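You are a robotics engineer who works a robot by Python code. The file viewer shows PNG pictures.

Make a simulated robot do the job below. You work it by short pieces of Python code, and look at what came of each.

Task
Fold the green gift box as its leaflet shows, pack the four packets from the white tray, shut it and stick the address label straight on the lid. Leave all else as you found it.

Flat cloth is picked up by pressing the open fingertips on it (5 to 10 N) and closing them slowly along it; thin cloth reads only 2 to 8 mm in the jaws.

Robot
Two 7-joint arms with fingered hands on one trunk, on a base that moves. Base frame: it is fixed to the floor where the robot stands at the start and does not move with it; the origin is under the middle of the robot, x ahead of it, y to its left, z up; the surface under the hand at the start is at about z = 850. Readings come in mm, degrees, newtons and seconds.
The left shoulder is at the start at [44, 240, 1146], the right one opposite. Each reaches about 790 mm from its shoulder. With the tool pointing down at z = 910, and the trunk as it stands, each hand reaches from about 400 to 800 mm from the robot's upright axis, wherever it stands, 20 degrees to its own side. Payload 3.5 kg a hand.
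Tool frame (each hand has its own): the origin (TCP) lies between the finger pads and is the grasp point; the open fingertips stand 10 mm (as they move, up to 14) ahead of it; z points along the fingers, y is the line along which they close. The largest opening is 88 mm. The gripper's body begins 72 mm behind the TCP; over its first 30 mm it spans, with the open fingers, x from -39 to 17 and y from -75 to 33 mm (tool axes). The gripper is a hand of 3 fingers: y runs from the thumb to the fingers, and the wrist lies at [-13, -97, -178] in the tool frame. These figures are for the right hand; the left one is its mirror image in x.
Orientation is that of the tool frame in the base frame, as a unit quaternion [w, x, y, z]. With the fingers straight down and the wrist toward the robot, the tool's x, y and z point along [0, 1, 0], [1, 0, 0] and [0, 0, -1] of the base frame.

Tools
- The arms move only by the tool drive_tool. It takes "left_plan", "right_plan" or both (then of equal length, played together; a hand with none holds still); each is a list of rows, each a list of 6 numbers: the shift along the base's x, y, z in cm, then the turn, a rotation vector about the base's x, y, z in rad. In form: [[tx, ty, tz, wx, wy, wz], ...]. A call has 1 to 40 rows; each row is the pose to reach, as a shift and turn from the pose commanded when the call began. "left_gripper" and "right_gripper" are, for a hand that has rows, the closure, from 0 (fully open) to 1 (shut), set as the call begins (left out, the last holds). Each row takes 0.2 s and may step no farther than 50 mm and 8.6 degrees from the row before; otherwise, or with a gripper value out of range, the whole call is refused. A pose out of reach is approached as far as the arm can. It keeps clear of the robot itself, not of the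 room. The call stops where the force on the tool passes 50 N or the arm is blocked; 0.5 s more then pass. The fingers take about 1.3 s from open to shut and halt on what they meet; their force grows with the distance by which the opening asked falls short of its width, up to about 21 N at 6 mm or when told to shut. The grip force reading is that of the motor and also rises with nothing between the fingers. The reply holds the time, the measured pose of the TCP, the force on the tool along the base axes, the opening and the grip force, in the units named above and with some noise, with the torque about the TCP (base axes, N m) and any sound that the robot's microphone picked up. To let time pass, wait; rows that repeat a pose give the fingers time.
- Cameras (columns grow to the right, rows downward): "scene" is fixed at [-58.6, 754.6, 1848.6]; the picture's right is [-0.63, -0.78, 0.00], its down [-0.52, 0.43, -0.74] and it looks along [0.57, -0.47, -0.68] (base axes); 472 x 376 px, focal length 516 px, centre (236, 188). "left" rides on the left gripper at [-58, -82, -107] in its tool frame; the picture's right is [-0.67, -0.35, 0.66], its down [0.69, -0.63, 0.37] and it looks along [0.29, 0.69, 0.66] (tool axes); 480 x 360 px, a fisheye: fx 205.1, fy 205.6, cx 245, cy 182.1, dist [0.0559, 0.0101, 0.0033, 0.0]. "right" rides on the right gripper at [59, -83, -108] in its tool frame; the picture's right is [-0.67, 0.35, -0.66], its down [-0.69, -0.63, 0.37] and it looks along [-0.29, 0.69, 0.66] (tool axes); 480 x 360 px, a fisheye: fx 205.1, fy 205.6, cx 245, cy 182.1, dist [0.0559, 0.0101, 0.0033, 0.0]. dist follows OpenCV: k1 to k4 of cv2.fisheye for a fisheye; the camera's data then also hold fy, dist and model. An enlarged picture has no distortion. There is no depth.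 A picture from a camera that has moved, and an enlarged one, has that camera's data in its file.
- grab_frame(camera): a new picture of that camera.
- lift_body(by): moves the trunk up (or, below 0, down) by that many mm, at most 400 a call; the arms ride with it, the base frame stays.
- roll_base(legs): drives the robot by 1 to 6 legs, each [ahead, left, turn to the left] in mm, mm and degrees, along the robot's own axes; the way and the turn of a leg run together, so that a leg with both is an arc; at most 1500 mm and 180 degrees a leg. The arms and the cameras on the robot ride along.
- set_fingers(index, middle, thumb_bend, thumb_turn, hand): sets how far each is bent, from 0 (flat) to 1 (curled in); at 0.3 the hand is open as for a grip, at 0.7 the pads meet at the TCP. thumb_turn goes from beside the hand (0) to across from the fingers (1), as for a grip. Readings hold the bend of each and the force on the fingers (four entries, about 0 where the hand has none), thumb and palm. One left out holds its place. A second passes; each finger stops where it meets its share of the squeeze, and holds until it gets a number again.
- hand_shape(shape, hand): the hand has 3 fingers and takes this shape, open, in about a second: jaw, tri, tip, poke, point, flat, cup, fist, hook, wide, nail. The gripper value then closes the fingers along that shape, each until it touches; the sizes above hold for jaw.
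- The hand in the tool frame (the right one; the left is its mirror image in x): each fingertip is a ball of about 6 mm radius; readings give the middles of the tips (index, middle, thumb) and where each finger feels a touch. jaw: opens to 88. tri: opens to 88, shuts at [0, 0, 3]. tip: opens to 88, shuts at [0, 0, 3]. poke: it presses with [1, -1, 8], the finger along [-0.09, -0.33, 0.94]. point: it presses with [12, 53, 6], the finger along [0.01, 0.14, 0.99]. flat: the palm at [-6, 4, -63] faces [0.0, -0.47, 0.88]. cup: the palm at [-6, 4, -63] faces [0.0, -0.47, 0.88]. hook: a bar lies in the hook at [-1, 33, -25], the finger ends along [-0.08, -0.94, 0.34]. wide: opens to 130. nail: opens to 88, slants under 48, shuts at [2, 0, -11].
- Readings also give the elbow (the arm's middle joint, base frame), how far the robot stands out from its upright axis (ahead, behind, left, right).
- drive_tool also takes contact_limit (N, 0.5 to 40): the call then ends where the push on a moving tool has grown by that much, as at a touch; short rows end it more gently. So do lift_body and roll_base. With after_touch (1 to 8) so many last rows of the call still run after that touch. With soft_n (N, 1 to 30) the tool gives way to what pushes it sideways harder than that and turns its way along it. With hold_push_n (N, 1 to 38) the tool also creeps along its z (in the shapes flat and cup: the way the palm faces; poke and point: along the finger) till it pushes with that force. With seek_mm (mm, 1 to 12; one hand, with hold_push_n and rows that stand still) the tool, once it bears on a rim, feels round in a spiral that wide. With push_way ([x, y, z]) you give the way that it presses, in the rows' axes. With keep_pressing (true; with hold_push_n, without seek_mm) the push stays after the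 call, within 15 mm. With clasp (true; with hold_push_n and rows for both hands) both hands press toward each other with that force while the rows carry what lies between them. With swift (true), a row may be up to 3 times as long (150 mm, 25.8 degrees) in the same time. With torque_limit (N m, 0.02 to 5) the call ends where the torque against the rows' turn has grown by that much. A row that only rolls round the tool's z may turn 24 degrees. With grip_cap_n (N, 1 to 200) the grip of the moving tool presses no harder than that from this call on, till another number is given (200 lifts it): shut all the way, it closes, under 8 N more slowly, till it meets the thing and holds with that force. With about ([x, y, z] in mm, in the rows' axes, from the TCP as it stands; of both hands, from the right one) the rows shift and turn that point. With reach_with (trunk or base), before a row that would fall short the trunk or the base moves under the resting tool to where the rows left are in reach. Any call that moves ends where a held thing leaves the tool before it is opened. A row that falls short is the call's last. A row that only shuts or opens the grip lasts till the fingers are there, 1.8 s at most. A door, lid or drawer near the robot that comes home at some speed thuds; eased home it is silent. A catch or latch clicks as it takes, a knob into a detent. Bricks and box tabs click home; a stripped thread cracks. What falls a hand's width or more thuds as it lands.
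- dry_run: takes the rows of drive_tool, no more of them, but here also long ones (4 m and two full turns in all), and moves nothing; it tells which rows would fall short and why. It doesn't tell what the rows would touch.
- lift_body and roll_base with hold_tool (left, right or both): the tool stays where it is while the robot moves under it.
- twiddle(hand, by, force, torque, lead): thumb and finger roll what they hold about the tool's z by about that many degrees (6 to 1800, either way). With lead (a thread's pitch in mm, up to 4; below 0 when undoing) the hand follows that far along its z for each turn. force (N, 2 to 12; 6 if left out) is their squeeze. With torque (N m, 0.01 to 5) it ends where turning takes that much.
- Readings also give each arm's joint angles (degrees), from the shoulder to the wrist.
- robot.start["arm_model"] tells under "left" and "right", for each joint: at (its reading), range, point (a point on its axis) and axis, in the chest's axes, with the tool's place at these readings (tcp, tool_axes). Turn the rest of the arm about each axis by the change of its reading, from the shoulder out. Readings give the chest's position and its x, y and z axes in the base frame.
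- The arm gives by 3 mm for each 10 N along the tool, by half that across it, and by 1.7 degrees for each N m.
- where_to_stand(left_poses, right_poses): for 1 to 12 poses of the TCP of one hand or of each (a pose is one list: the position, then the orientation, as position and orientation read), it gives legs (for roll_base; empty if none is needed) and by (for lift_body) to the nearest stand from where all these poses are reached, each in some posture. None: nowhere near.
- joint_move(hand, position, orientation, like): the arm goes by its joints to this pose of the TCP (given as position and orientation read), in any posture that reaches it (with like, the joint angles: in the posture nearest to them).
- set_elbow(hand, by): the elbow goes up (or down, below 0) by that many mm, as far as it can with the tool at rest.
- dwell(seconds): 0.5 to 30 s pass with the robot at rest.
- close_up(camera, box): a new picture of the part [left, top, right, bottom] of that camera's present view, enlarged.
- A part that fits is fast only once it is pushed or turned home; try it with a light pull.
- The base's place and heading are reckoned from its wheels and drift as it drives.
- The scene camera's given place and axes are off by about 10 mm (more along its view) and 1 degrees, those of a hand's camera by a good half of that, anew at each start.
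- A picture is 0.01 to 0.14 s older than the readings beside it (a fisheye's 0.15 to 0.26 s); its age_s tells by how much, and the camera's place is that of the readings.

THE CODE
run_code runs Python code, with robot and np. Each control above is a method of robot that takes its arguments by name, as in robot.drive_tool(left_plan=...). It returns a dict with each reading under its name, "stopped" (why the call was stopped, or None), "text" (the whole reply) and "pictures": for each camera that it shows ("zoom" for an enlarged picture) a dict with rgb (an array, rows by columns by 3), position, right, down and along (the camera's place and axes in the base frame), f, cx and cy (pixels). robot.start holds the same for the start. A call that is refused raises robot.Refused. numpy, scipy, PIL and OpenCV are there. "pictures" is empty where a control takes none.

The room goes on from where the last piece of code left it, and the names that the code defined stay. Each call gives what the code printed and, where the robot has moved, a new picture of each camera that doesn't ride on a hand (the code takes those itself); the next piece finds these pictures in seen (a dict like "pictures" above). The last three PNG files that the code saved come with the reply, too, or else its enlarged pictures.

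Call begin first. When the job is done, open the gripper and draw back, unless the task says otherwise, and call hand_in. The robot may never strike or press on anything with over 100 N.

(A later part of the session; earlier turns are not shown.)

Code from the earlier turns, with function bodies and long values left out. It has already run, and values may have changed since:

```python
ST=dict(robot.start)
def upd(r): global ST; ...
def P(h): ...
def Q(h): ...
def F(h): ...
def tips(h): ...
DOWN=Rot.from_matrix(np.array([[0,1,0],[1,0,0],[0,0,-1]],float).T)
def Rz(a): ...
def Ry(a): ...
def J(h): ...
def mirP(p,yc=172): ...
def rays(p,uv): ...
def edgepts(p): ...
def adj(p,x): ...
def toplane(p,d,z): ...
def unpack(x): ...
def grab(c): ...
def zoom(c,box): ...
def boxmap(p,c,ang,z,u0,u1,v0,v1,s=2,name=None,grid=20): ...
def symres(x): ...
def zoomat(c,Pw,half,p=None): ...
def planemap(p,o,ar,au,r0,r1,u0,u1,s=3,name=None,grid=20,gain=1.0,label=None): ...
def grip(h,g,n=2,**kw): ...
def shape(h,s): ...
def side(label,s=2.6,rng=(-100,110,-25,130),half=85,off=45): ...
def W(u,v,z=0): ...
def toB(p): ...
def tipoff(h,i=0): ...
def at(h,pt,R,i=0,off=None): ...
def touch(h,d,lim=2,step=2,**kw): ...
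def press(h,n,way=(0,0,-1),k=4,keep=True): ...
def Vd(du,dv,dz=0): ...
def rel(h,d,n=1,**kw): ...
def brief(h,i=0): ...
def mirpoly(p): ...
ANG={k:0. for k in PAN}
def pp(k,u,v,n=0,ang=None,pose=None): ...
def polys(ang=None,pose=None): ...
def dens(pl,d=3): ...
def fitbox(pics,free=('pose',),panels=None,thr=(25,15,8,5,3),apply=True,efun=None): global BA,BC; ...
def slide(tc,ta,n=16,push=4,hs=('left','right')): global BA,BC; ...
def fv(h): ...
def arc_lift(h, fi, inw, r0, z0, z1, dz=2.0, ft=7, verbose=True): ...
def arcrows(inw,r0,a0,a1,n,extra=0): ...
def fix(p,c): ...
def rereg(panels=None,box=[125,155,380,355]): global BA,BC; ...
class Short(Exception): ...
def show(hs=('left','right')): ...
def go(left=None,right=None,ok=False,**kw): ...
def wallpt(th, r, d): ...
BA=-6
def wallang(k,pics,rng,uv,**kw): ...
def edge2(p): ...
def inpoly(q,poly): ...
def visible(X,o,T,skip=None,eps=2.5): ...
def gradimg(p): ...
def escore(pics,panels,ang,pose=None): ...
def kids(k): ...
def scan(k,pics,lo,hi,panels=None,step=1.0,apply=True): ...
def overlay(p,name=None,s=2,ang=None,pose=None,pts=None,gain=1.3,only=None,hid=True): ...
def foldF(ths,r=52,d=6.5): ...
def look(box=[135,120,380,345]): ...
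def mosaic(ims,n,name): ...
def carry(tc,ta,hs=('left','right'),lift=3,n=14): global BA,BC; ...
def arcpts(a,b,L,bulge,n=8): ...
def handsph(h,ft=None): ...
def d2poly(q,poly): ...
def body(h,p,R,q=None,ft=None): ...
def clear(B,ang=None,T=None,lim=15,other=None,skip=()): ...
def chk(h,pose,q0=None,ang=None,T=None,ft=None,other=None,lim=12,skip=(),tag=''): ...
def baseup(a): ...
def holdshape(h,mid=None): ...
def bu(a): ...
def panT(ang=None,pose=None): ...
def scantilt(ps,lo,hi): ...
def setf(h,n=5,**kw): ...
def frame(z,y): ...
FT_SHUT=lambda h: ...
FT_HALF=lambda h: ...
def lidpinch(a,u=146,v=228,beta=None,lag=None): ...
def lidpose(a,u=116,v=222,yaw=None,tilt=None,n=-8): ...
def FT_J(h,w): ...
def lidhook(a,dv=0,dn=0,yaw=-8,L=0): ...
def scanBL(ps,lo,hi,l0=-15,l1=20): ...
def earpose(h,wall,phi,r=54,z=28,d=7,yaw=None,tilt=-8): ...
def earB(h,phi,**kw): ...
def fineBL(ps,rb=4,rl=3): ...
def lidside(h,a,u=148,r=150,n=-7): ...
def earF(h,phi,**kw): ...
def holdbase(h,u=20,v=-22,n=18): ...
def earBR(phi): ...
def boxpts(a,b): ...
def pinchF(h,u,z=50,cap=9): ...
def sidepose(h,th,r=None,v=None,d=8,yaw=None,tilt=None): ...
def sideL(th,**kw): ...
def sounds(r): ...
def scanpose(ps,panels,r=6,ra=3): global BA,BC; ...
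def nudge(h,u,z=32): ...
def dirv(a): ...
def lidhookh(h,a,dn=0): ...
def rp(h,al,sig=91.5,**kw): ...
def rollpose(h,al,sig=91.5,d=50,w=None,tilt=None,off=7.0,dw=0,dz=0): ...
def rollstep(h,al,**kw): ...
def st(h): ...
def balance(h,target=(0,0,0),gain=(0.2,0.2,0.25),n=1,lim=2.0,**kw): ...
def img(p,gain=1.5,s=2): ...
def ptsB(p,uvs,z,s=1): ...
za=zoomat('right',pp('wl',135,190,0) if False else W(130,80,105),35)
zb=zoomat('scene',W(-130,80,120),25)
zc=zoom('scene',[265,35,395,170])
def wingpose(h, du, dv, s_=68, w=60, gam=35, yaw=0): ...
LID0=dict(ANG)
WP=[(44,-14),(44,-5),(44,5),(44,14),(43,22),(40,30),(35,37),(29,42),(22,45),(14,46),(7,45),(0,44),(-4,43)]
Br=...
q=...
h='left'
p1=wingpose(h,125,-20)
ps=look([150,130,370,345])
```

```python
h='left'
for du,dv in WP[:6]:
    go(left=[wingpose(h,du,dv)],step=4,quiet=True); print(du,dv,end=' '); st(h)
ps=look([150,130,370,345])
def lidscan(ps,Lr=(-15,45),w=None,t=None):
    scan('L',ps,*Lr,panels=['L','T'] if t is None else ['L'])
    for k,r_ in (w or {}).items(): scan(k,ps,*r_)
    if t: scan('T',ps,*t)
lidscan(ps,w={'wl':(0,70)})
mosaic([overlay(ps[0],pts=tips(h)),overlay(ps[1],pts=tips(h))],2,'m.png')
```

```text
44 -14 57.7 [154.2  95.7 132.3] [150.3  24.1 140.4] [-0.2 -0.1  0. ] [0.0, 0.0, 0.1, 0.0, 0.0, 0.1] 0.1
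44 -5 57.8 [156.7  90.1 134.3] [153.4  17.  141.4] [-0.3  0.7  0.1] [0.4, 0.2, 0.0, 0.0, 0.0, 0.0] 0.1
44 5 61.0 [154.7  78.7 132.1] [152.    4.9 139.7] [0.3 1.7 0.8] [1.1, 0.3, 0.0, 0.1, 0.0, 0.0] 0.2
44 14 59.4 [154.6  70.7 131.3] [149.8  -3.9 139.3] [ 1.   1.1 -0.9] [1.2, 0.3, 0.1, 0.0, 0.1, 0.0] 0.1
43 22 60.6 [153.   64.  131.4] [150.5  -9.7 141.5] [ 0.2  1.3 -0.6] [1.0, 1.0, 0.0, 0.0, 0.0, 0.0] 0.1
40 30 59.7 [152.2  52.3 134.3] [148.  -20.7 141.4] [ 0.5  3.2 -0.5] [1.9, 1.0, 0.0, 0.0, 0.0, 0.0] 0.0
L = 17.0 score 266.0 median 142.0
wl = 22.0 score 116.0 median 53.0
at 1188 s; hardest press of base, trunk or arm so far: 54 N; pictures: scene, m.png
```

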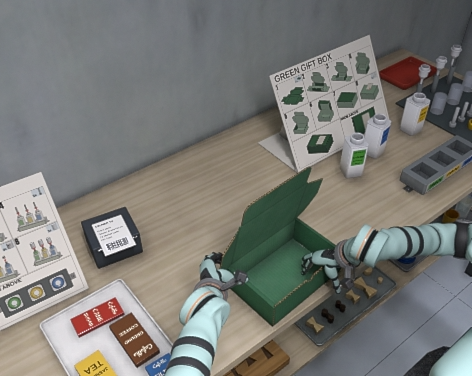

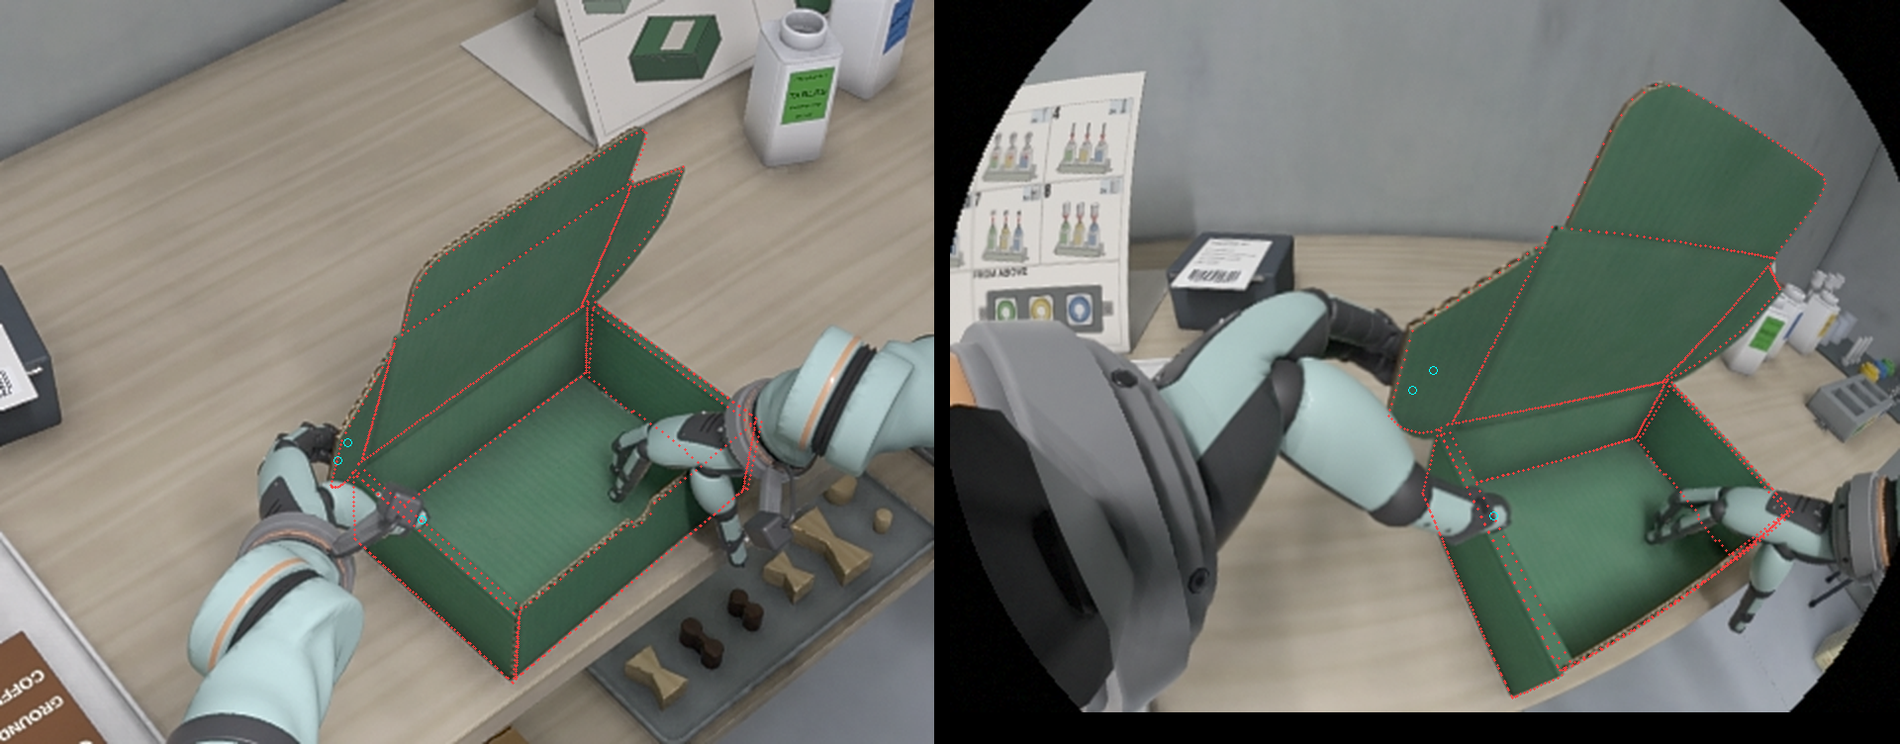

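```python
h='left'
for du,dv in [(37,35),(33,40),(29,43),(24,45),(19,46)]:
    go(left=[wingpose(h,du,dv)],step=2,hold=3,quiet=True); print(du,dv,end=' '); st(h)
ps=look([150,130,370,345])
lidscan(ps,w={'wl':(20,100)})
mosaic([overlay(ps[0],pts=tips(h)),overlay(ps[1],pts=tips(h))],2,'m.png')
```

```text
37 35 60.2 [147.1  50.5 133.3] [142.9 -22.5 140. ] [3.1 2.  1.1] [2.8, 0.7, 0.0, 0.0, 0.0, 0.1] 0.3
33 40 58.2 [145.7  41.5 133.3] [140.9 -30.5 141.2] [ 2.8  3.1 -2. ] [3.6, 0.1, 0.1, 0.0, 0.0, 0.0] 0.1
29 43 58.1 [140.2  40.9 133.3] [137.  -32.1 141.8] [2.8 2.2 0.1] [3.7, 0.0, 0.1, 0.0, 0.1, 0.0] 0.1
24 45 58.8 [134.5  39.2 132.7] [131.2 -33.8 141. ] [3.9 0.7 0.9] [4.4, 0.0, 0.1, 0.0, 0.0, 0.0] 0.2
19 46 59.9 [128.6  35.8 133.2] [125.4 -37.2 141.5] [4.9 1.1 1.4] [4.5, 0.1, 0.0, 0.0, 0.1, 0.0] 0.1
L = 15.0 score 332.0 median 157.0
wl = 79.0 score 157.0 median 113.0
at 1197 s; hardest press of base, trunk or arm so far: 54 N; pictures: scene, m.png
```

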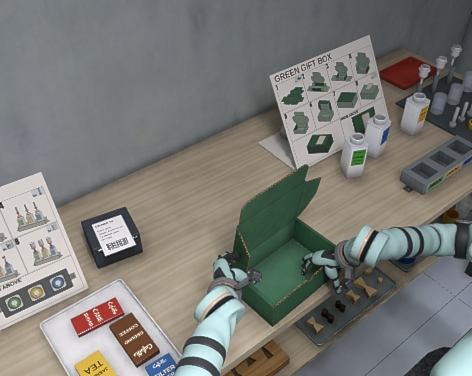

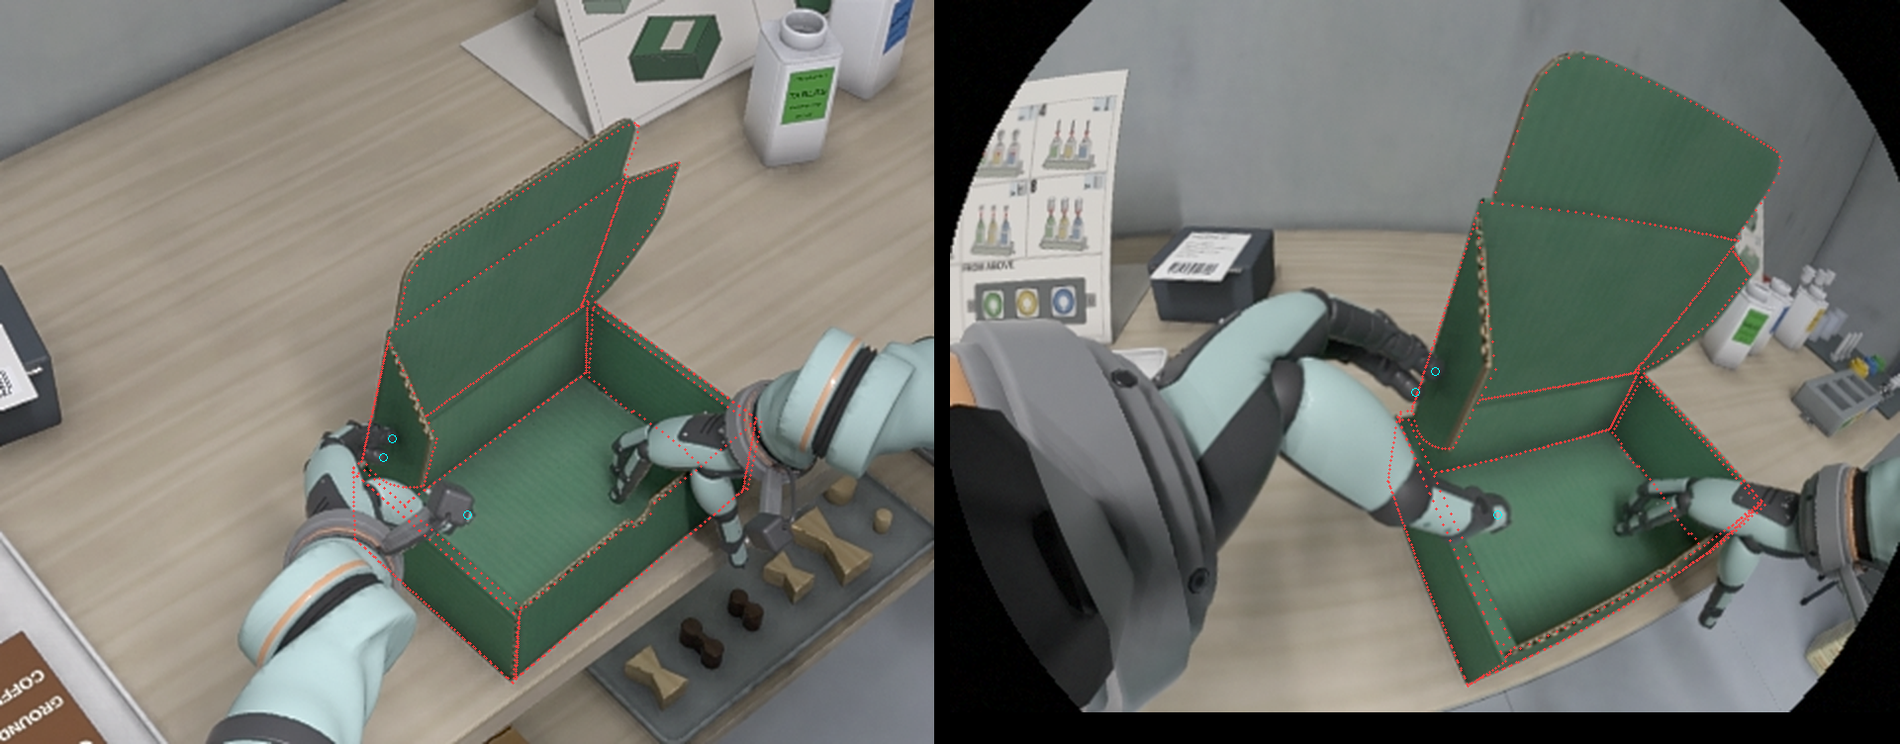

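```python
h='left'
for du,dv in [(14,44),(10,42),(6,40)]:
    go(left=[wingpose(h,du,dv)],step=2,hold=1,quiet=True); print(du,dv,end=' '); st(h)
ps=look([150,130,370,345])
lidscan(ps,w={'wl':(80,130)})
i1=overlay(ps[1],pts=tips(h))
for k in range(4):
    upd(robot.dwell(seconds=4)); print(ST['time_s'],ST['left_mean force'],ST['left_finger forces'])
go(left=[wingpose(h,60,40)],step=5,quiet=True); st(h)
ps=look([150,130,370,345])
lidscan(ps,w={'wl':(40,110)})
mosaic([i1,overlay(ps[1],pts=tips(h))],2,'m.png')
```

```text
14 44 59.1 [125.7  40.7 131.6] [122.5 -32.3 139.9] [ 3.7 -0.5  1.1] [4.2, 0.0, 0.0, 0.1, 0.1, 0.1] 0.0
10 42 59.1 [120.6  42.1 132.3] [117.4 -30.9 140.7] [ 3.7 -0.7  1.6] [4.0, 0.1, 0.0, 0.0, 0.0, 0.1] 0.2
6 40 59.0 [116.6  42.6 132.8] [112.9 -30.4 141.1] [ 3.1 -0.2  1. ] [3.9, 0.0, 0.0, 0.1, 0.0, 0.1] 0.1
L = 10.0 score 328.0 median 159.0
wl = 106.0 score 143.0 median 104.0
1204.6 [0.02, 2.91, 0.63] [2.6, 0.1, 0.0, 0.0, 0.0, 0.0]
1208.6 [-0.13, 2.31, 0.23] [1.6, 0.1, 0.0, 0.0, 0.1, 0.1]
1212.6 [-0.1, 2.14, 0.18] [2.2, 0.1, 0.0, 0.0, 0.0, 0.1]
1216.6 [0.01, 2.14, 0.21] [1.6, 0.1, 0.0, 0.0, 0.0, 0.0]
59.3 [169.   44.8 132.1] [165.8 -28.2 140.4] [ 1.2  0.8 -0.1] [0.1, 0.1, 0.1, 0.0, 0.1, 0.0] 0.1
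L = 8.0 score 324.0 median 151.0
wl = 82.0 score 167.0 median 122.0
at 1220 s; hardest press of base, trunk or arm so far: 54 N; pictures: scene, m.png
```

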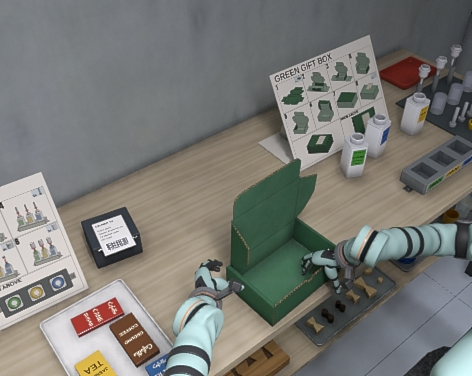

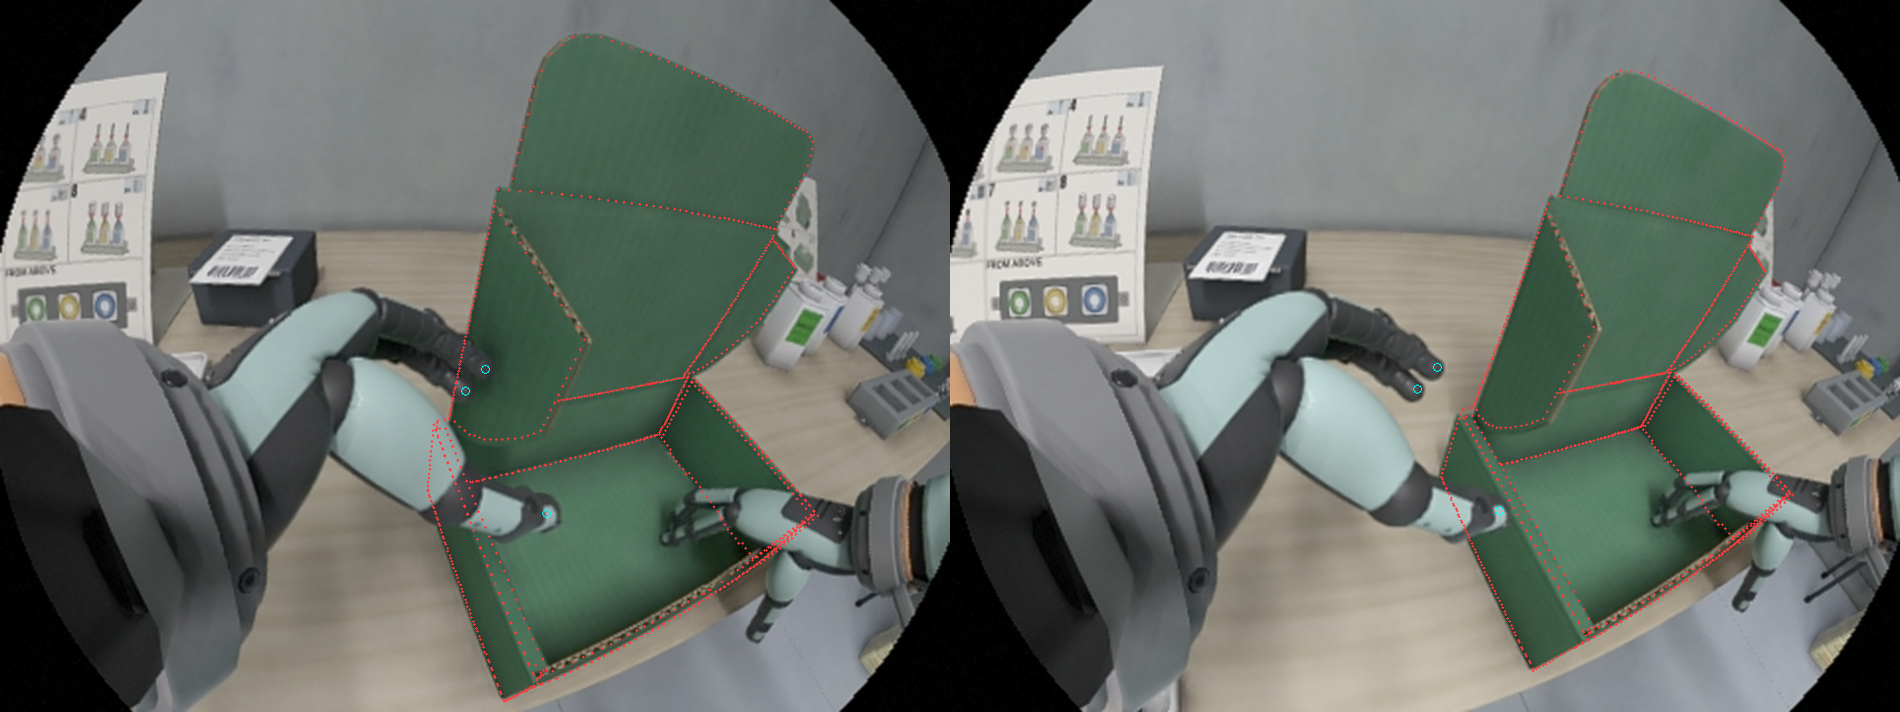

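```python
LID0=dict(ANG,wl=0)
h='right'
rel('right',(0,0,125),7)
p1=wingpose(h,125,-20)
q=J(h)
pm=(W(-200,-50,160),Rz(BA+20)*DOWN)
for tag,po in [('m',pm),('1',p1),('2',wingpose(h,44,-20)),('3',wingpose(h,6,40))]:
    q,B=chk(h,po,q,ft=FT_J(h,60),tag=tag)
Rl=Rz(BA-8)*Ry(4)*DOWN
pl=[(W(190,-40,170),Rz(BA-15)*DOWN),at('left',W(50,-22,115),Rl,off=[2,48,3])]
q=J('left')
for po in pl: q,B=chk('left',po,q,ft=FT_J('left',60))
```

```text
m right [52, 50, -15, 121, 99, -121, 71] e0 elb [212, -260, 1017] 
1 right [44, 32, 10, 86, 98, -93, 55] e0 elb [203, -202, 945] 
2 right [45, 25, 4, 92, 88, -88, 63] e0 elb [210, -168, 932] 
3 right [38, 24, 0, 110, 84, -90, 75] e0 elb [178, -169, 905] 
 left [91, 81, -70, 126, 93, -78, 83] e0 elb [188, 646, 1209] 
 left [98, 52, -79, 121, 92, -96, 118] e0 elb [288, 532, 1194]
at 1222 s; hardest press of base, trunk or arm so far: 54 N; pictures: scene
```

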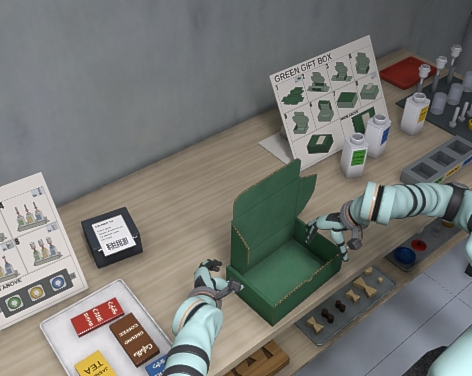

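```python
h='right'
go(right=[pm],right_gripper=1-60/88,quiet=True)
upd(robot.set_elbow(hand='right',by=80)); show(h)
go(right=[p1])
go(left=pl)
holdbase('left',u=50)
go(right=[wingpose(h,44,-20)],step=15)
ps=look([150,130,370,345])
lidscan(ps,w={'wl':(60,100),'wr':(-10,10)})
mosaic([overlay(ps[0],pts=tips(h)),overlay(ps[2],pts=tips(h))],2,'m.png')
```

```text
right p [ 429.5  -27.2 1013.2] tip [-184.4  -19.   157.1] F [-0.2 -0.5  0.5] w 63.1 ff [0.0, 0.1, 0.1, 0.1, 0.1, 0.0] j [59, 67, -30, 122, 97, -98, 68] elb [195, -301, 1090]
right p [544.2 -53.  994.8] tip [-226.8   98.3  144.1] F [0.6 0.4 0.1] w 63.1 ff [0.0, 0.0, 0.0, 0.0, 0.0, 0.1] j [44, 51, -11, 87, 108, -68, 51] elb [184, -272, 999]
left p [398.1 227.  976.9] tip [ 43.7 -37.5 118.1] F [-0.7 -0.2  0.2] w 59.3 ff [0.0, 0.0, 0.0, 0.1, 0.0, 0.0] j [100, 52, -80, 122, 92, -96, 119] elb [284, 530, 1205]
left p [400.5 226.4 863.8] tip [ 42.2 -22.1   5.8] F [ 1.9 -1.  17.7] w 77.9 ff [0.1, 17.5, 0.1, 0.0, 0.1, 0.1] j [85, 46, -86, 118, 70, -91, 122] elb [291, 526, 1121]
right p [540.7  27.7 994.8] tip [-146.1   98.2  144.1] F [-0.2  0.9 -0.9] w 63.1 ff [0.1, 0.0, 0.1, 0.0, 0.1, 0.1] j [48, 45, -19, 92, 95, -62, 62] elb [203, -241, 995]
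L = 8.0 score 340.0 median 163.0
wl = 82.0 score 248.0 median 197.0
wr = 3.0 score 114.0 median 77.0
at 1240 s; hardest press of base, trunk or arm so far: 54 N; pictures: scene, m.png
```

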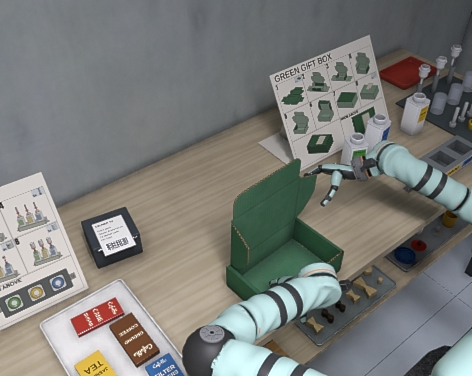

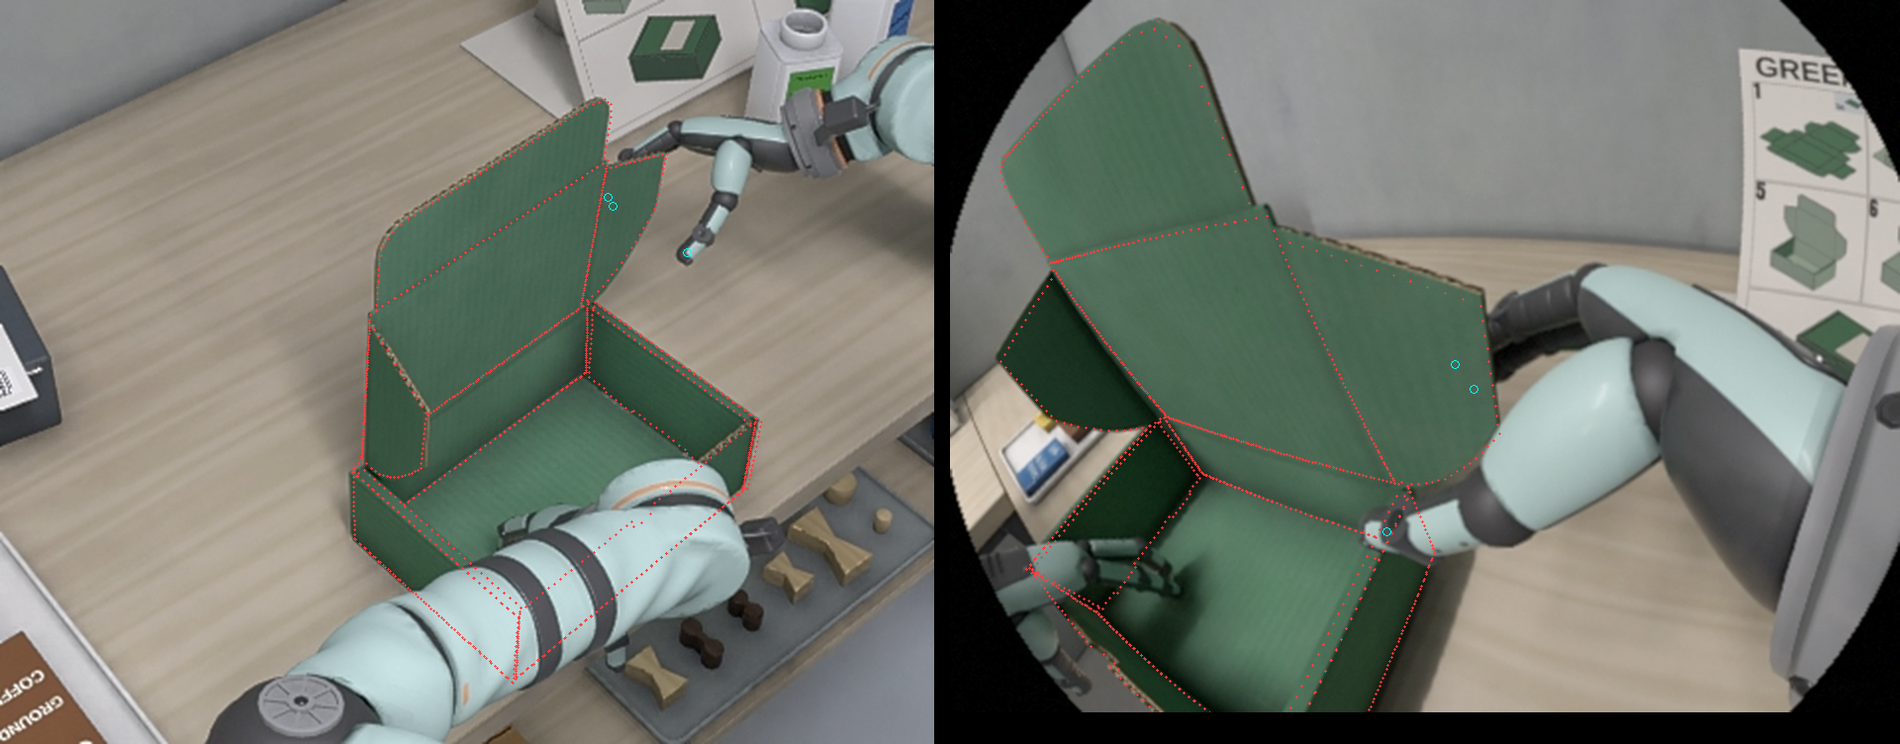

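```python
h='right'
LID0['L']=5
for du,dv in WP[:6]+[(37,35),(33,40),(29,43),(24,45),(19,46)]:
    go(right=[wingpose(h,du,dv,s_=65)],step=3 if dv<31 else 2,hold=0 if dv<31 else 3,quiet=True); print(du,dv,end=' '); st(h)
ps=look([150,130,370,345])
lidscan(ps,w={'wl':(60,100),'wr':(20,100)})
mosaic([overlay(ps[0],pts=tips(h)),overlay(ps[2],pts=tips(h))],2,'m.png')
```

```text
44 -14 63.1 [-153.8   94.   128.1] [-149.6   21.4  136.8] [0.2 0.  0.7] [0.1, 0.1, 0.1, 0.0, 0.0, 0.0] 0.0
44 -5 63.1 [-154.2   85.   130.5] [-150.6   12.2  138.9] [-0.3  0.7 -0.3] [0.1, 0.1, 0.0, 0.1, 0.1, 0.0] 0.0
44 5 63.1 [-154.1   76.3  128.1] [-149.2    2.4  136.1] [0.5 1.9 0.9] [0.5, 0.6, 0.0, 0.0, 0.0, 0.0] 0.0
44 14 63.3 [-154.6   68.6  130.3] [-150.1   -5.2  137.7] [ 0.3  2.  -0.5] [0.9, 1.0, 0.0, 0.1, 0.0, 0.0] 0.0
43 22 64.0 [-155.    57.4  130.7] [-149.2  -15.3  137.9] [-1.4  3.2 -1. ] [1.3, 0.9, 0.0, 0.0, 0.0, 0.1] 0.1
40 30 63.2 [-151.3   49.3  130.2] [-145.9  -23.4  138.3] [-3.4  2.9 -0.8] [2.3, 1.2, 0.0, 0.0, 0.0, 0.0] 0.2
37 35 63.2 [-149.    45.7  129.2] [-144.1  -27.2  137.4] [-3.5  2.3 -1.6] [3.7, 0.0, 0.0, 0.1, 0.0, 0.0] 0.0
33 40 62.4 [-141.6   40.5  130.7] [-137.1  -32.5  138.5] [-3.   1.9 -1.3] [3.2, 0.0, 0.0, 0.0, 0.0, 0.0] 0.0
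29 43 63.0 [-140.    37.2  128.3] [-135.4  -35.8  136.1] [-2.6  2.3 -0.4] [3.7, 0.0, 0.1, 0.2, 0.1, 0.1] 0.1
24 45 63.0 [-133.9   35.4  131. ] [-128.8  -37.6  138.8] [-3.9  1.3 -0.6] [3.8, 0.1, 0.0, 0.0, 0.0, 0.0] 0.0
19 46 62.9 [-128.1   34.2  131.5] [-123.6  -38.9  139.1] [-3.4  1.8  0.7] [3.3, 0.0, 0.0, 0.1, 0.0, 0.0] 0.1
L = 15.0 score 391.0 median 165.0
wl = 82.0 score 247.0 median 207.0
wr = 81.0 score 147.0 median 93.0
at 1255 s; hardest press of base, trunk or arm so far: 54 N; pictures: scene, m.png
```

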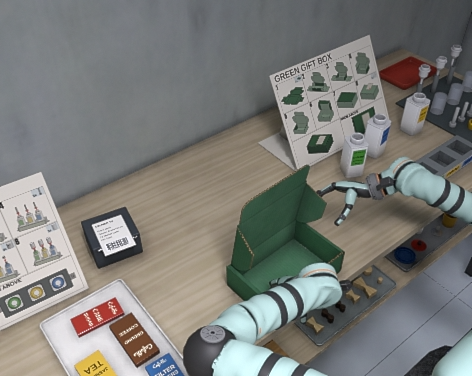

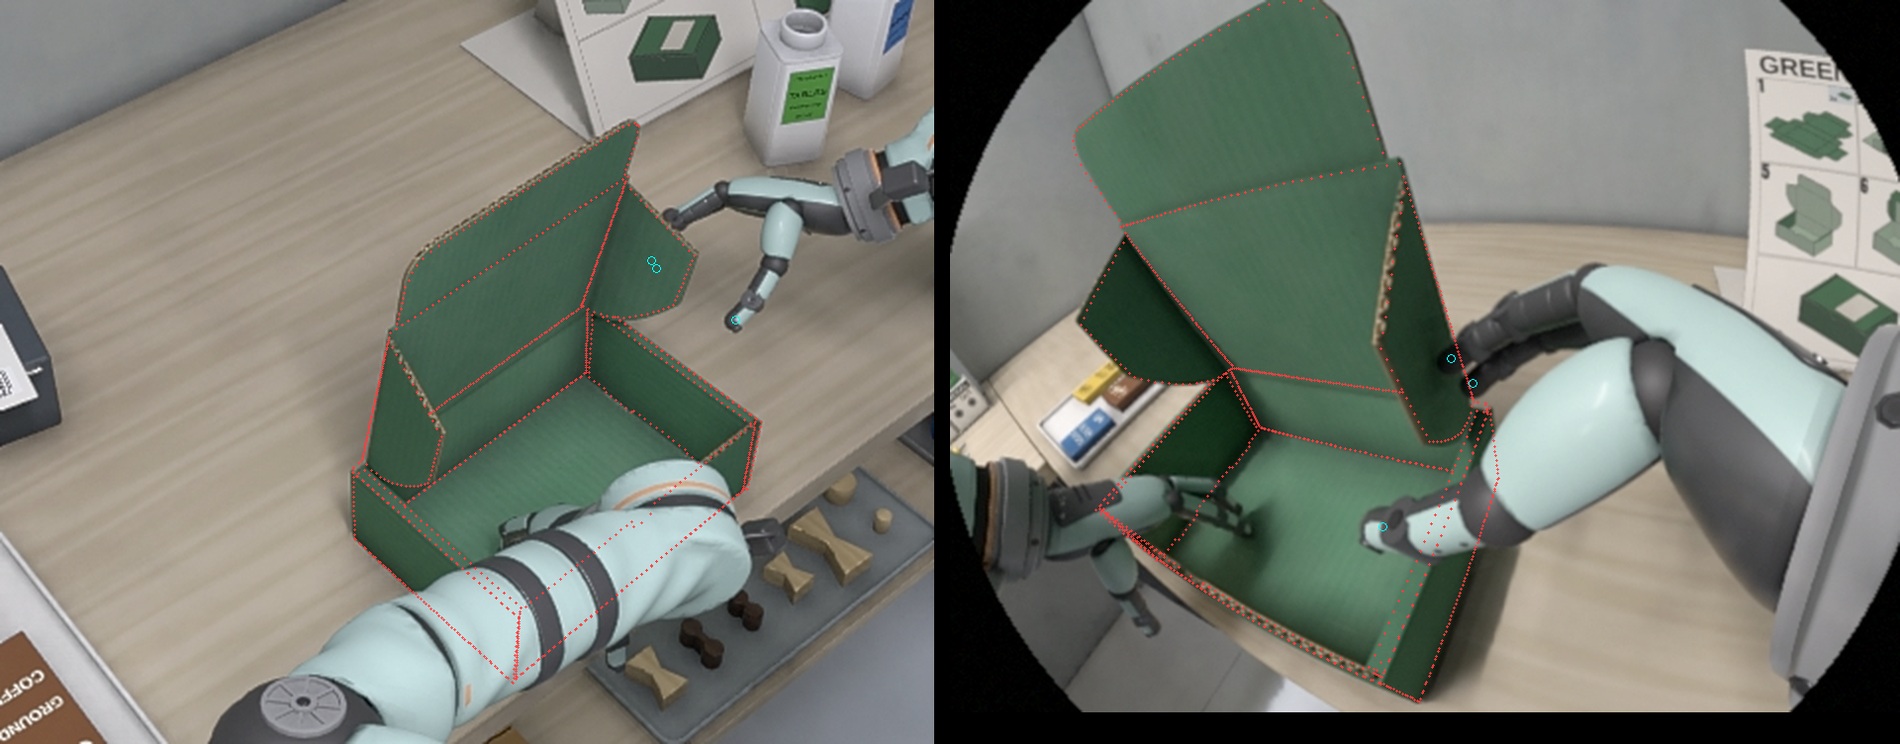

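```python
h='right'
for du,dv in [(14,44),(10,42),(7,40)]:
    go(right=[wingpose(h,du,dv,s_=65)],step=2,hold=1,quiet=True); print(du,dv,end=' '); st(h)
ps=look([150,130,370,345])
lidscan(ps,w={'wr':(80,130)})
i1=overlay(ps[2],pts=tips(h))
upd(robot.dwell(seconds=14)); print(ST['time_s'],ST['right_mean force'])
go(right=[wingpose(h,60,40,s_=65)],step=5,quiet=True); st(h)
ps=look([150,130,370,345])
lidscan(ps,w={'wr':(40,110),'wl':(60,100)})
mosaic([i1,overlay(ps[2],pts=tips(h))],2,'m.png')
```

```text
14 44 62.2 [-126.2   36.5  128.2] [-121.3  -36.5  136. ] [-3.6 -0.2  0.4] [3.2, 0.0, 0.1, 0.0, 0.0, 0.0] 0.0
10 42 64.2 [-119.6   37.4  131.7] [-114.7  -35.6  139.5] [-3.4 -0.1  1.2] [3.1, 0.0, 0.0, 0.0, 0.1, 0.1] 0.0
7 40 63.3 [-117.7   41.3  129.5] [-113.4  -31.8  137.3] [-3.1 -1.   1.5] [2.8, 0.0, 0.1, 0.1, 0.0, 0.0] 0.1
L = 8.0 score 399.0 median 171.0
wr = 105.0 score 145.0 median 95.0
1273.1 [-0.08, -1.92, 0.33]
62.8 [-168.5   40.4  130.4] [-164.2  -32.6  138. ] [-0.7 -0.4  0.6] [0.0, 0.1, 0.0, 0.1, 0.1, 0.1] 0.2
L = 7.0 score 421.0 median 160.0
wr = 82.0 score 167.0 median 102.0
wl = 82.0 score 275.0 median 222.0
at 1276 s; hardest press of base, trunk or arm so far: 54 N; pictures: scene, m.png
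```

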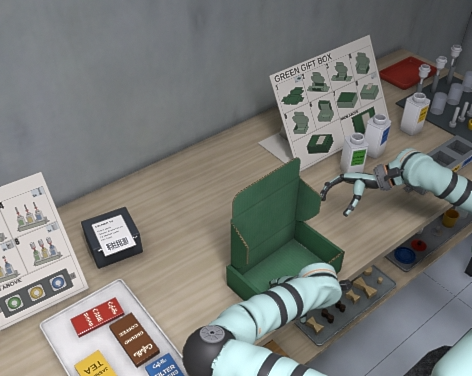

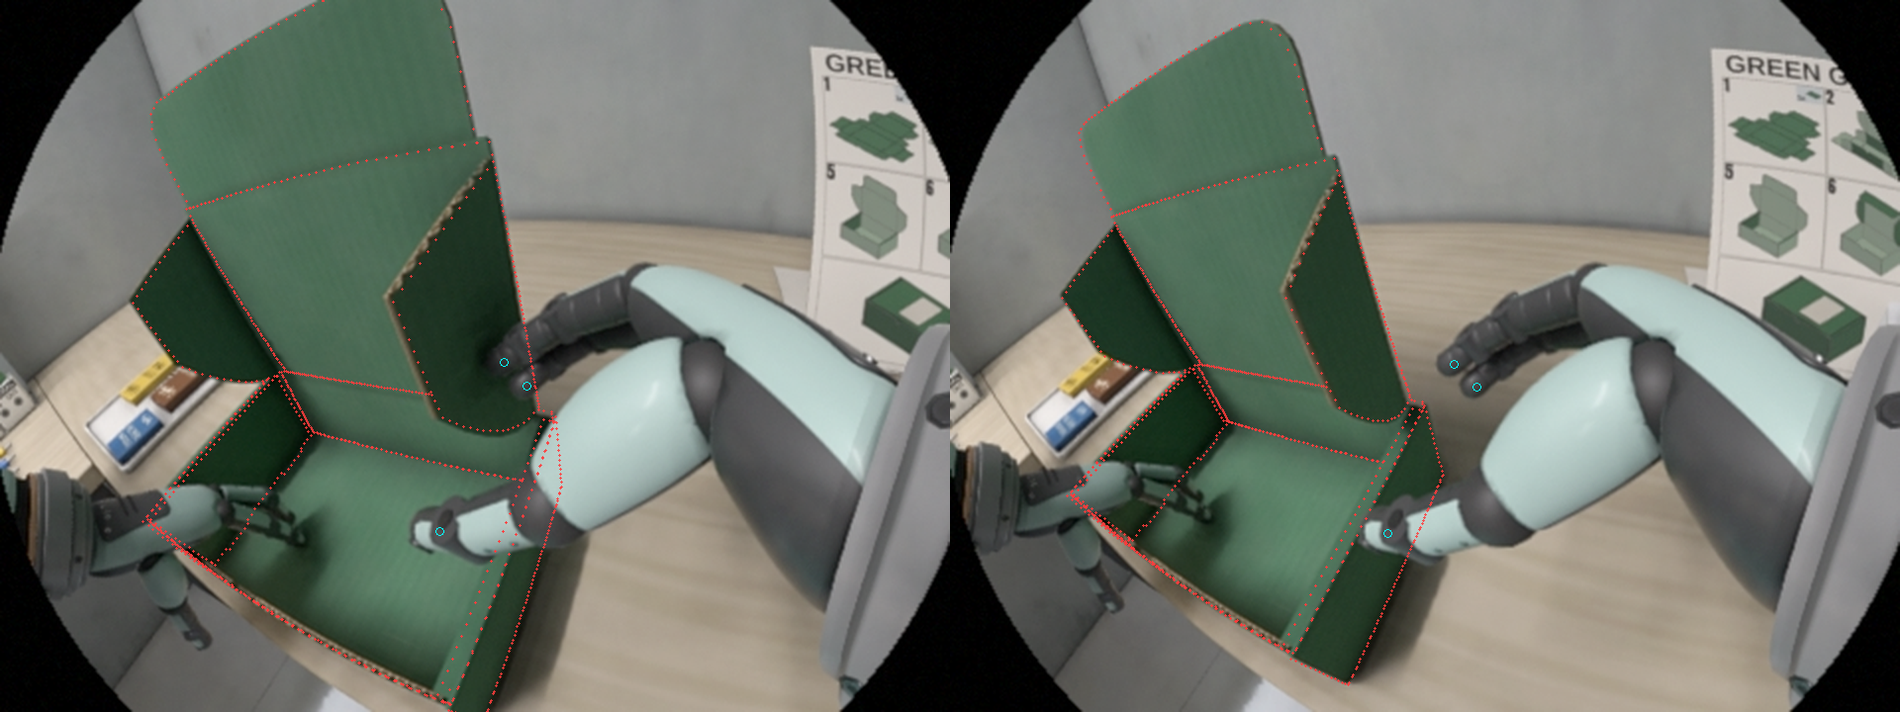

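```python
def flappose(th,L,u=-65,d=50,pitch=None,h='right'):
    an=dict(ANG,T=th,L=L); s=1 if h=='left' else -1
    tot=an['B']+L+th-90   # flap direction from vertical, forward positive
    pitch=tot if pitch is None else pitch
    R=Rz(BA)*Ry(-pitch)*DOWN
    return at(h,pp('T',u,297.7+d,0,an),R,off=[0,0,3]),an
h='right'
Bl=body('left',P('left'),Q('left'),q=J('left'),ft=FT_J('left',80))
q=J(h)
pa=(W(-190,20,260),Rz(BA+30)*Ry(-10)*DOWN)
po,an=flappose(0,7,d=95,pitch=8)
for tag,p_ in [('a',pa),('b',po)]: q,B=chk(h,p_,q,ft=FT_J(h,40),other=Bl,tag=tag)
for th,L,pi_ in [(0,7,8),(6,17,25),(25,14,42),(45,10,55),(70,7,70),(100,7,85)]:
    po,an=flappose(th,L,pitch=pi_); print(toB(po[0]).round(), po[1].apply([0,0,1]).round(2))
    q,B=chk(h,po,q,ang=an,ft=FT_J(h,2),other=Bl,tag=str(th),lim=25)
```

```text
a right [71, 60, -28, 103, 101, -92, 46] e0 elb [234, -271, 1121] 
b right [101, 39, -51, 83, 93, -113, 93] e0 elb [302, -133, 1210] 
[-65.  70. 273.] [ 0.14  0.01 -0.99]
0 right [96, 39, -52, 87, 88, -109, 94] e0 elb [304, -141, 1183] indextip/T:0 middletip/T:0 thumbtip/T:0 index/T:5 middle/T:8 thumb/T:8
[-65.  30. 267.] [ 0.42  0.02 -0.91]
6 right [91, 46, -55, 112, 72, -111, 110] e0 elb [293, -180, 1164] indextip/T:0 middletip/T:0 thumbtip/T:0 index/T:5 middle/T:8 thumb/T:8
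[-65.  25. 261.] [ 0.67  0.03 -0.74]
25 right [85, 47, -60, 121, 49, -111, 117] e0 elb [288, -191, 1136] indextip/T:0 middletip/T:0 thumbtip/T:0 index/T:5 middle/T:8 thumb/T:8
[-65.  24. 253.] [ 0.82  0.03 -0.57]
45 right [81, 46, -66, 124, 28, -110, 121] e0 elb [284, -196, 1111] indextip/T:0 middletip/T:0 thumbtip/T:0 index/T:6 middle/T:8 thumb/T:8 cam/other wrist:25
[-65.  23. 236.] [ 0.94  0.04 -0.34]
70 right [77, 45, -75, 121, 4, -110, 129] e0 elb [279, -195, 1083] indextip/T:0 middletip/T:0 thumbtip/T:0 thumb/T:6 index/T:7 middle/T:9 cam/other wrist:13
[-65.  22. 209.] [ 1.    0.04 -0.09]
100 right [72, 41, -83, 112, -18, -113, 139] e0 elb [274, -185, 1051] thumbtip/T:-1 indextip/T:0 middletip/T:0 thumb/T:3 wrist/other cam:4 index/T:8 middle/T:10
at 1276 s; hardest press of base, trunk or arm so far: 54 N; pictures: none, as the robot has not moved
```

```python
h='left'
rel(h,(0,0,14),2)
Rl=Rz(BA-8)*Ry(4)*DOWN
po=at(h,W(76,-22,18),Rl,off=[2,48,3]); chk(h,po,ft=FT_J(h,82),lim=15)
go(left=[po],step=8,quiet=True); touch(h,(0,0,-18),2,quiet=True); press(h,18,k=6)
h='right'
go(right=[(P(h)+Vd(-20,-10,60),None),pa,flappose(0,7,d=95,pitch=8)[0]],right_gripper=0.55)
go(right=[flappose(0,7,d=50,pitch=8)[0]],step=10); st(h)
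ps=look([150,100,370,325])
mosaic([overlay(ps[0],pts=tips(h)),overlay(ps[2],pts=tips(h))],2,'m.png')
```

```text
left [85, 52, -85, 121, 72, -89, 117] e0 elb [279, 550, 1135] indextip/base:12 middletip/base:12 indextip/table:14 middletip/table:14
left p [399.4 255.2 863.2] tip [ 71.1 -21.9   5.6] F [ 0.8 -2.5 19.1] w 78.7 ff [0.1, 19.0, 0.0, 0.0, 0.0, 0.0] j [83, 51, -86, 121, 68, -90, 120] elb [278, 548, 1122]
right p [ 544.3  114.8 1171.9] tip [-59.   95.1 319.1] F [-0.7  0.4  0.4] w 38.9 ff [0.0, 0.0, 0.1, 0.0, 0.0, 0.0] j [101, 39, -49, 84, 93, -114, 93] elb [303, -129, 1207]
right p [ 544.9  113.9 1124.4] tip [-60.   95.6 271.8] F [0.4 0.  0.2] w 38.9 ff [0.0, 0.1, 0.0, 0.1, 0.0, 0.0] j [95, 40, -51, 89, 88, -110, 94] elb [304, -142, 1177]
38.9 [-74.5  96.1 272.1] [-65.2  44.7 263.9] [0.4 0.  0.2] [0.0, 0.1, 0.0, 0.1, 0.0, 0.0] 0.1
at 1288 s; hardest press of base, trunk or arm so far: 54 N; pictures: scene, m.png
```

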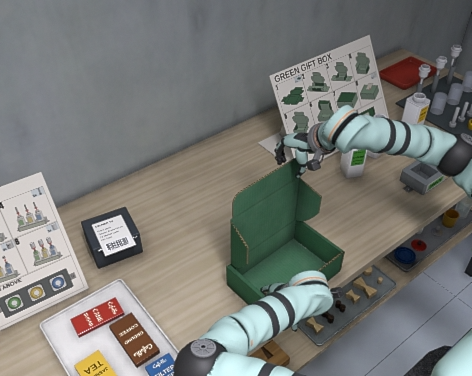

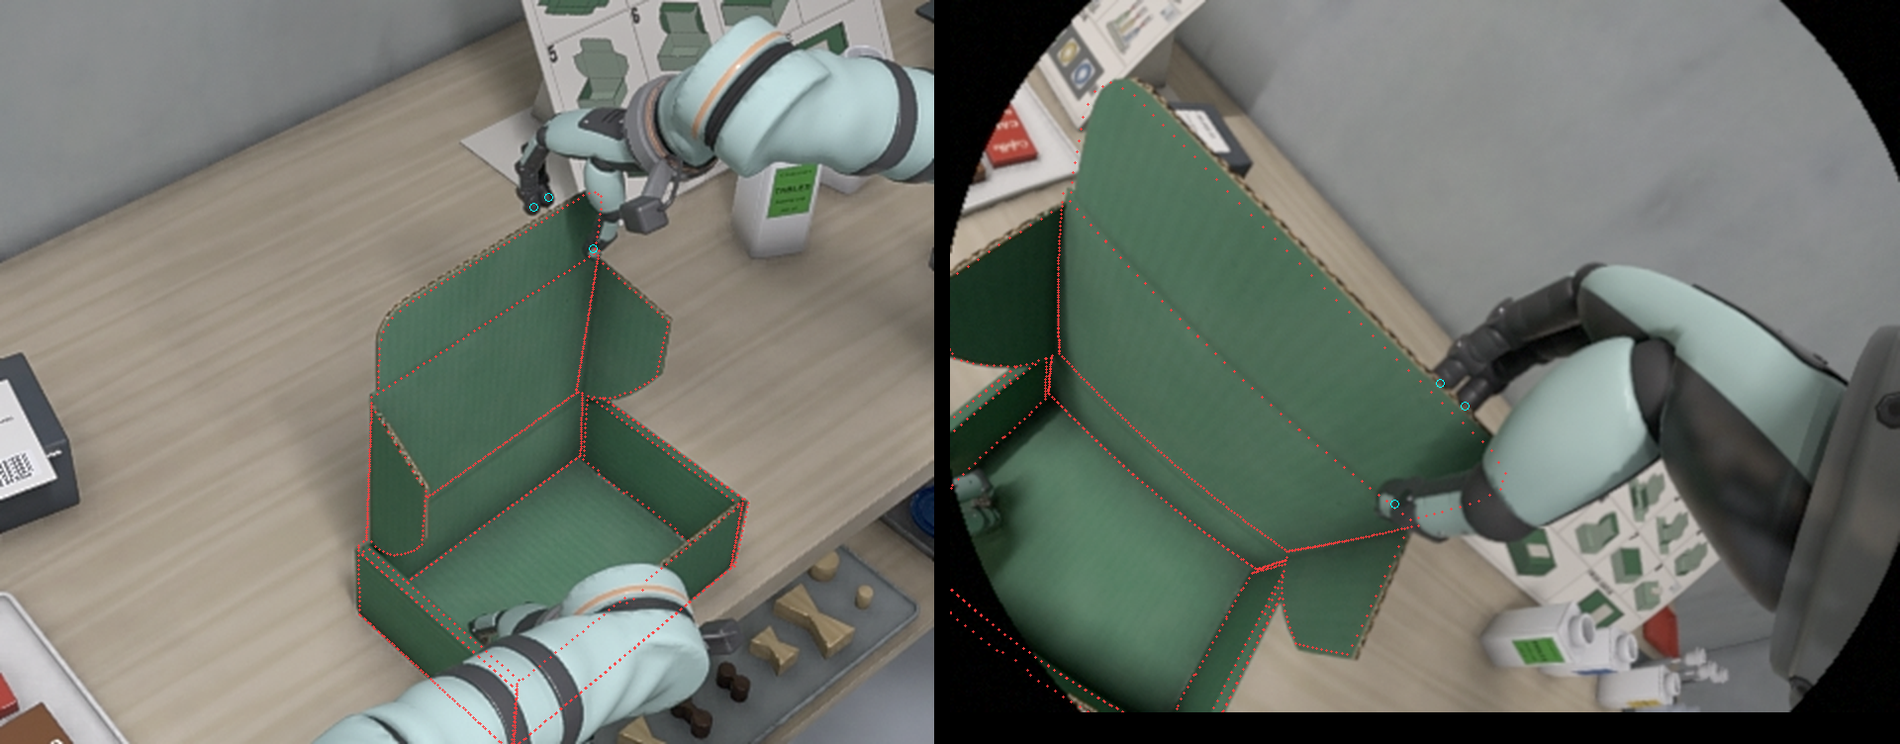

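```python
h='right'
grip(h,1,n=4,grip_cap_n=200); st(h)
for th,L,pi_ in [(2,10,15),(5,14,24),(9,16,31),(14,16,36),(20,15,41),(26,14,45)]:
    po,an=flappose(th,L,pitch=pi_); go(right=[po],step=5,astep=3,hold=2,quiet=True); print(th,end=' '); st(h)
    if np.linalg.norm(F(h))>14: break
ps=look([150,100,370,325])
scan('B',ps,78,95,panels=['B']); lidscan(ps,t=(-10,50))
mosaic([overlay(ps[0],pts=tips(h)),overlay(ps[2],pts=tips(h))],2,'m.png')
```

```text
0.0 [-77.6  73.9 268.7] [-65.1  65.4 268.2] [ 0.5  0.3 -0.5] [12.5, 7.7, 0.0, 0.1, 19.9, 0.1] 20.6
2 0.0 [-77.8  62.3 271.2] [-66.3  52.5 268.6] [ 1.2  1.1 -2.2] [13.2, 7.4, 0.0, 0.0, 20.6, 0.0] 21.5
5 0.0 [-76.   45.8 271. ] [-65.9  38.1 267.6] [-0.1  0.4 -0.7] [13.5, 8.1, 0.1, 0.0, 21.4, 0.1] 20.9
9 0.0 [-76.5  36.1 267.4] [-67.1  27.5 262.8] [-3.4  0.6  1.4] [13.8, 8.7, 0.0, 0.0, 22.1, 0.0] 21.0
14 0.0 [-75.6  33.3 266.2] [-66.3  25.  260.8] [-4.2 -1.1  4.3] [14.1, 9.1, 0.0, 0.1, 22.2, 0.0] 21.6
20 0.0 [-75.1  29.7 264.6] [-65.8  22.  258.5] [-6.3 -1.1  5.8] [14.9, 9.3, 0.0, 0.0, 23.1, 0.1] 20.5
26 0.0 [-76.4  29.8 265.7] [-67.1  22.5 259.1] [-3.3 -2.8 10.4] [16.0, 10.0, 0.1, 0.0, 24.1, 0.0] 21.2
B = 90.0 score 170.0 median 149.0
L = 7.0 score 218.0 median 112.0
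T = 29.0 score 181.0 median 126.0
at 1299 s; hardest press of base, trunk or arm so far: 54 N; pictures: scene, m.png
```

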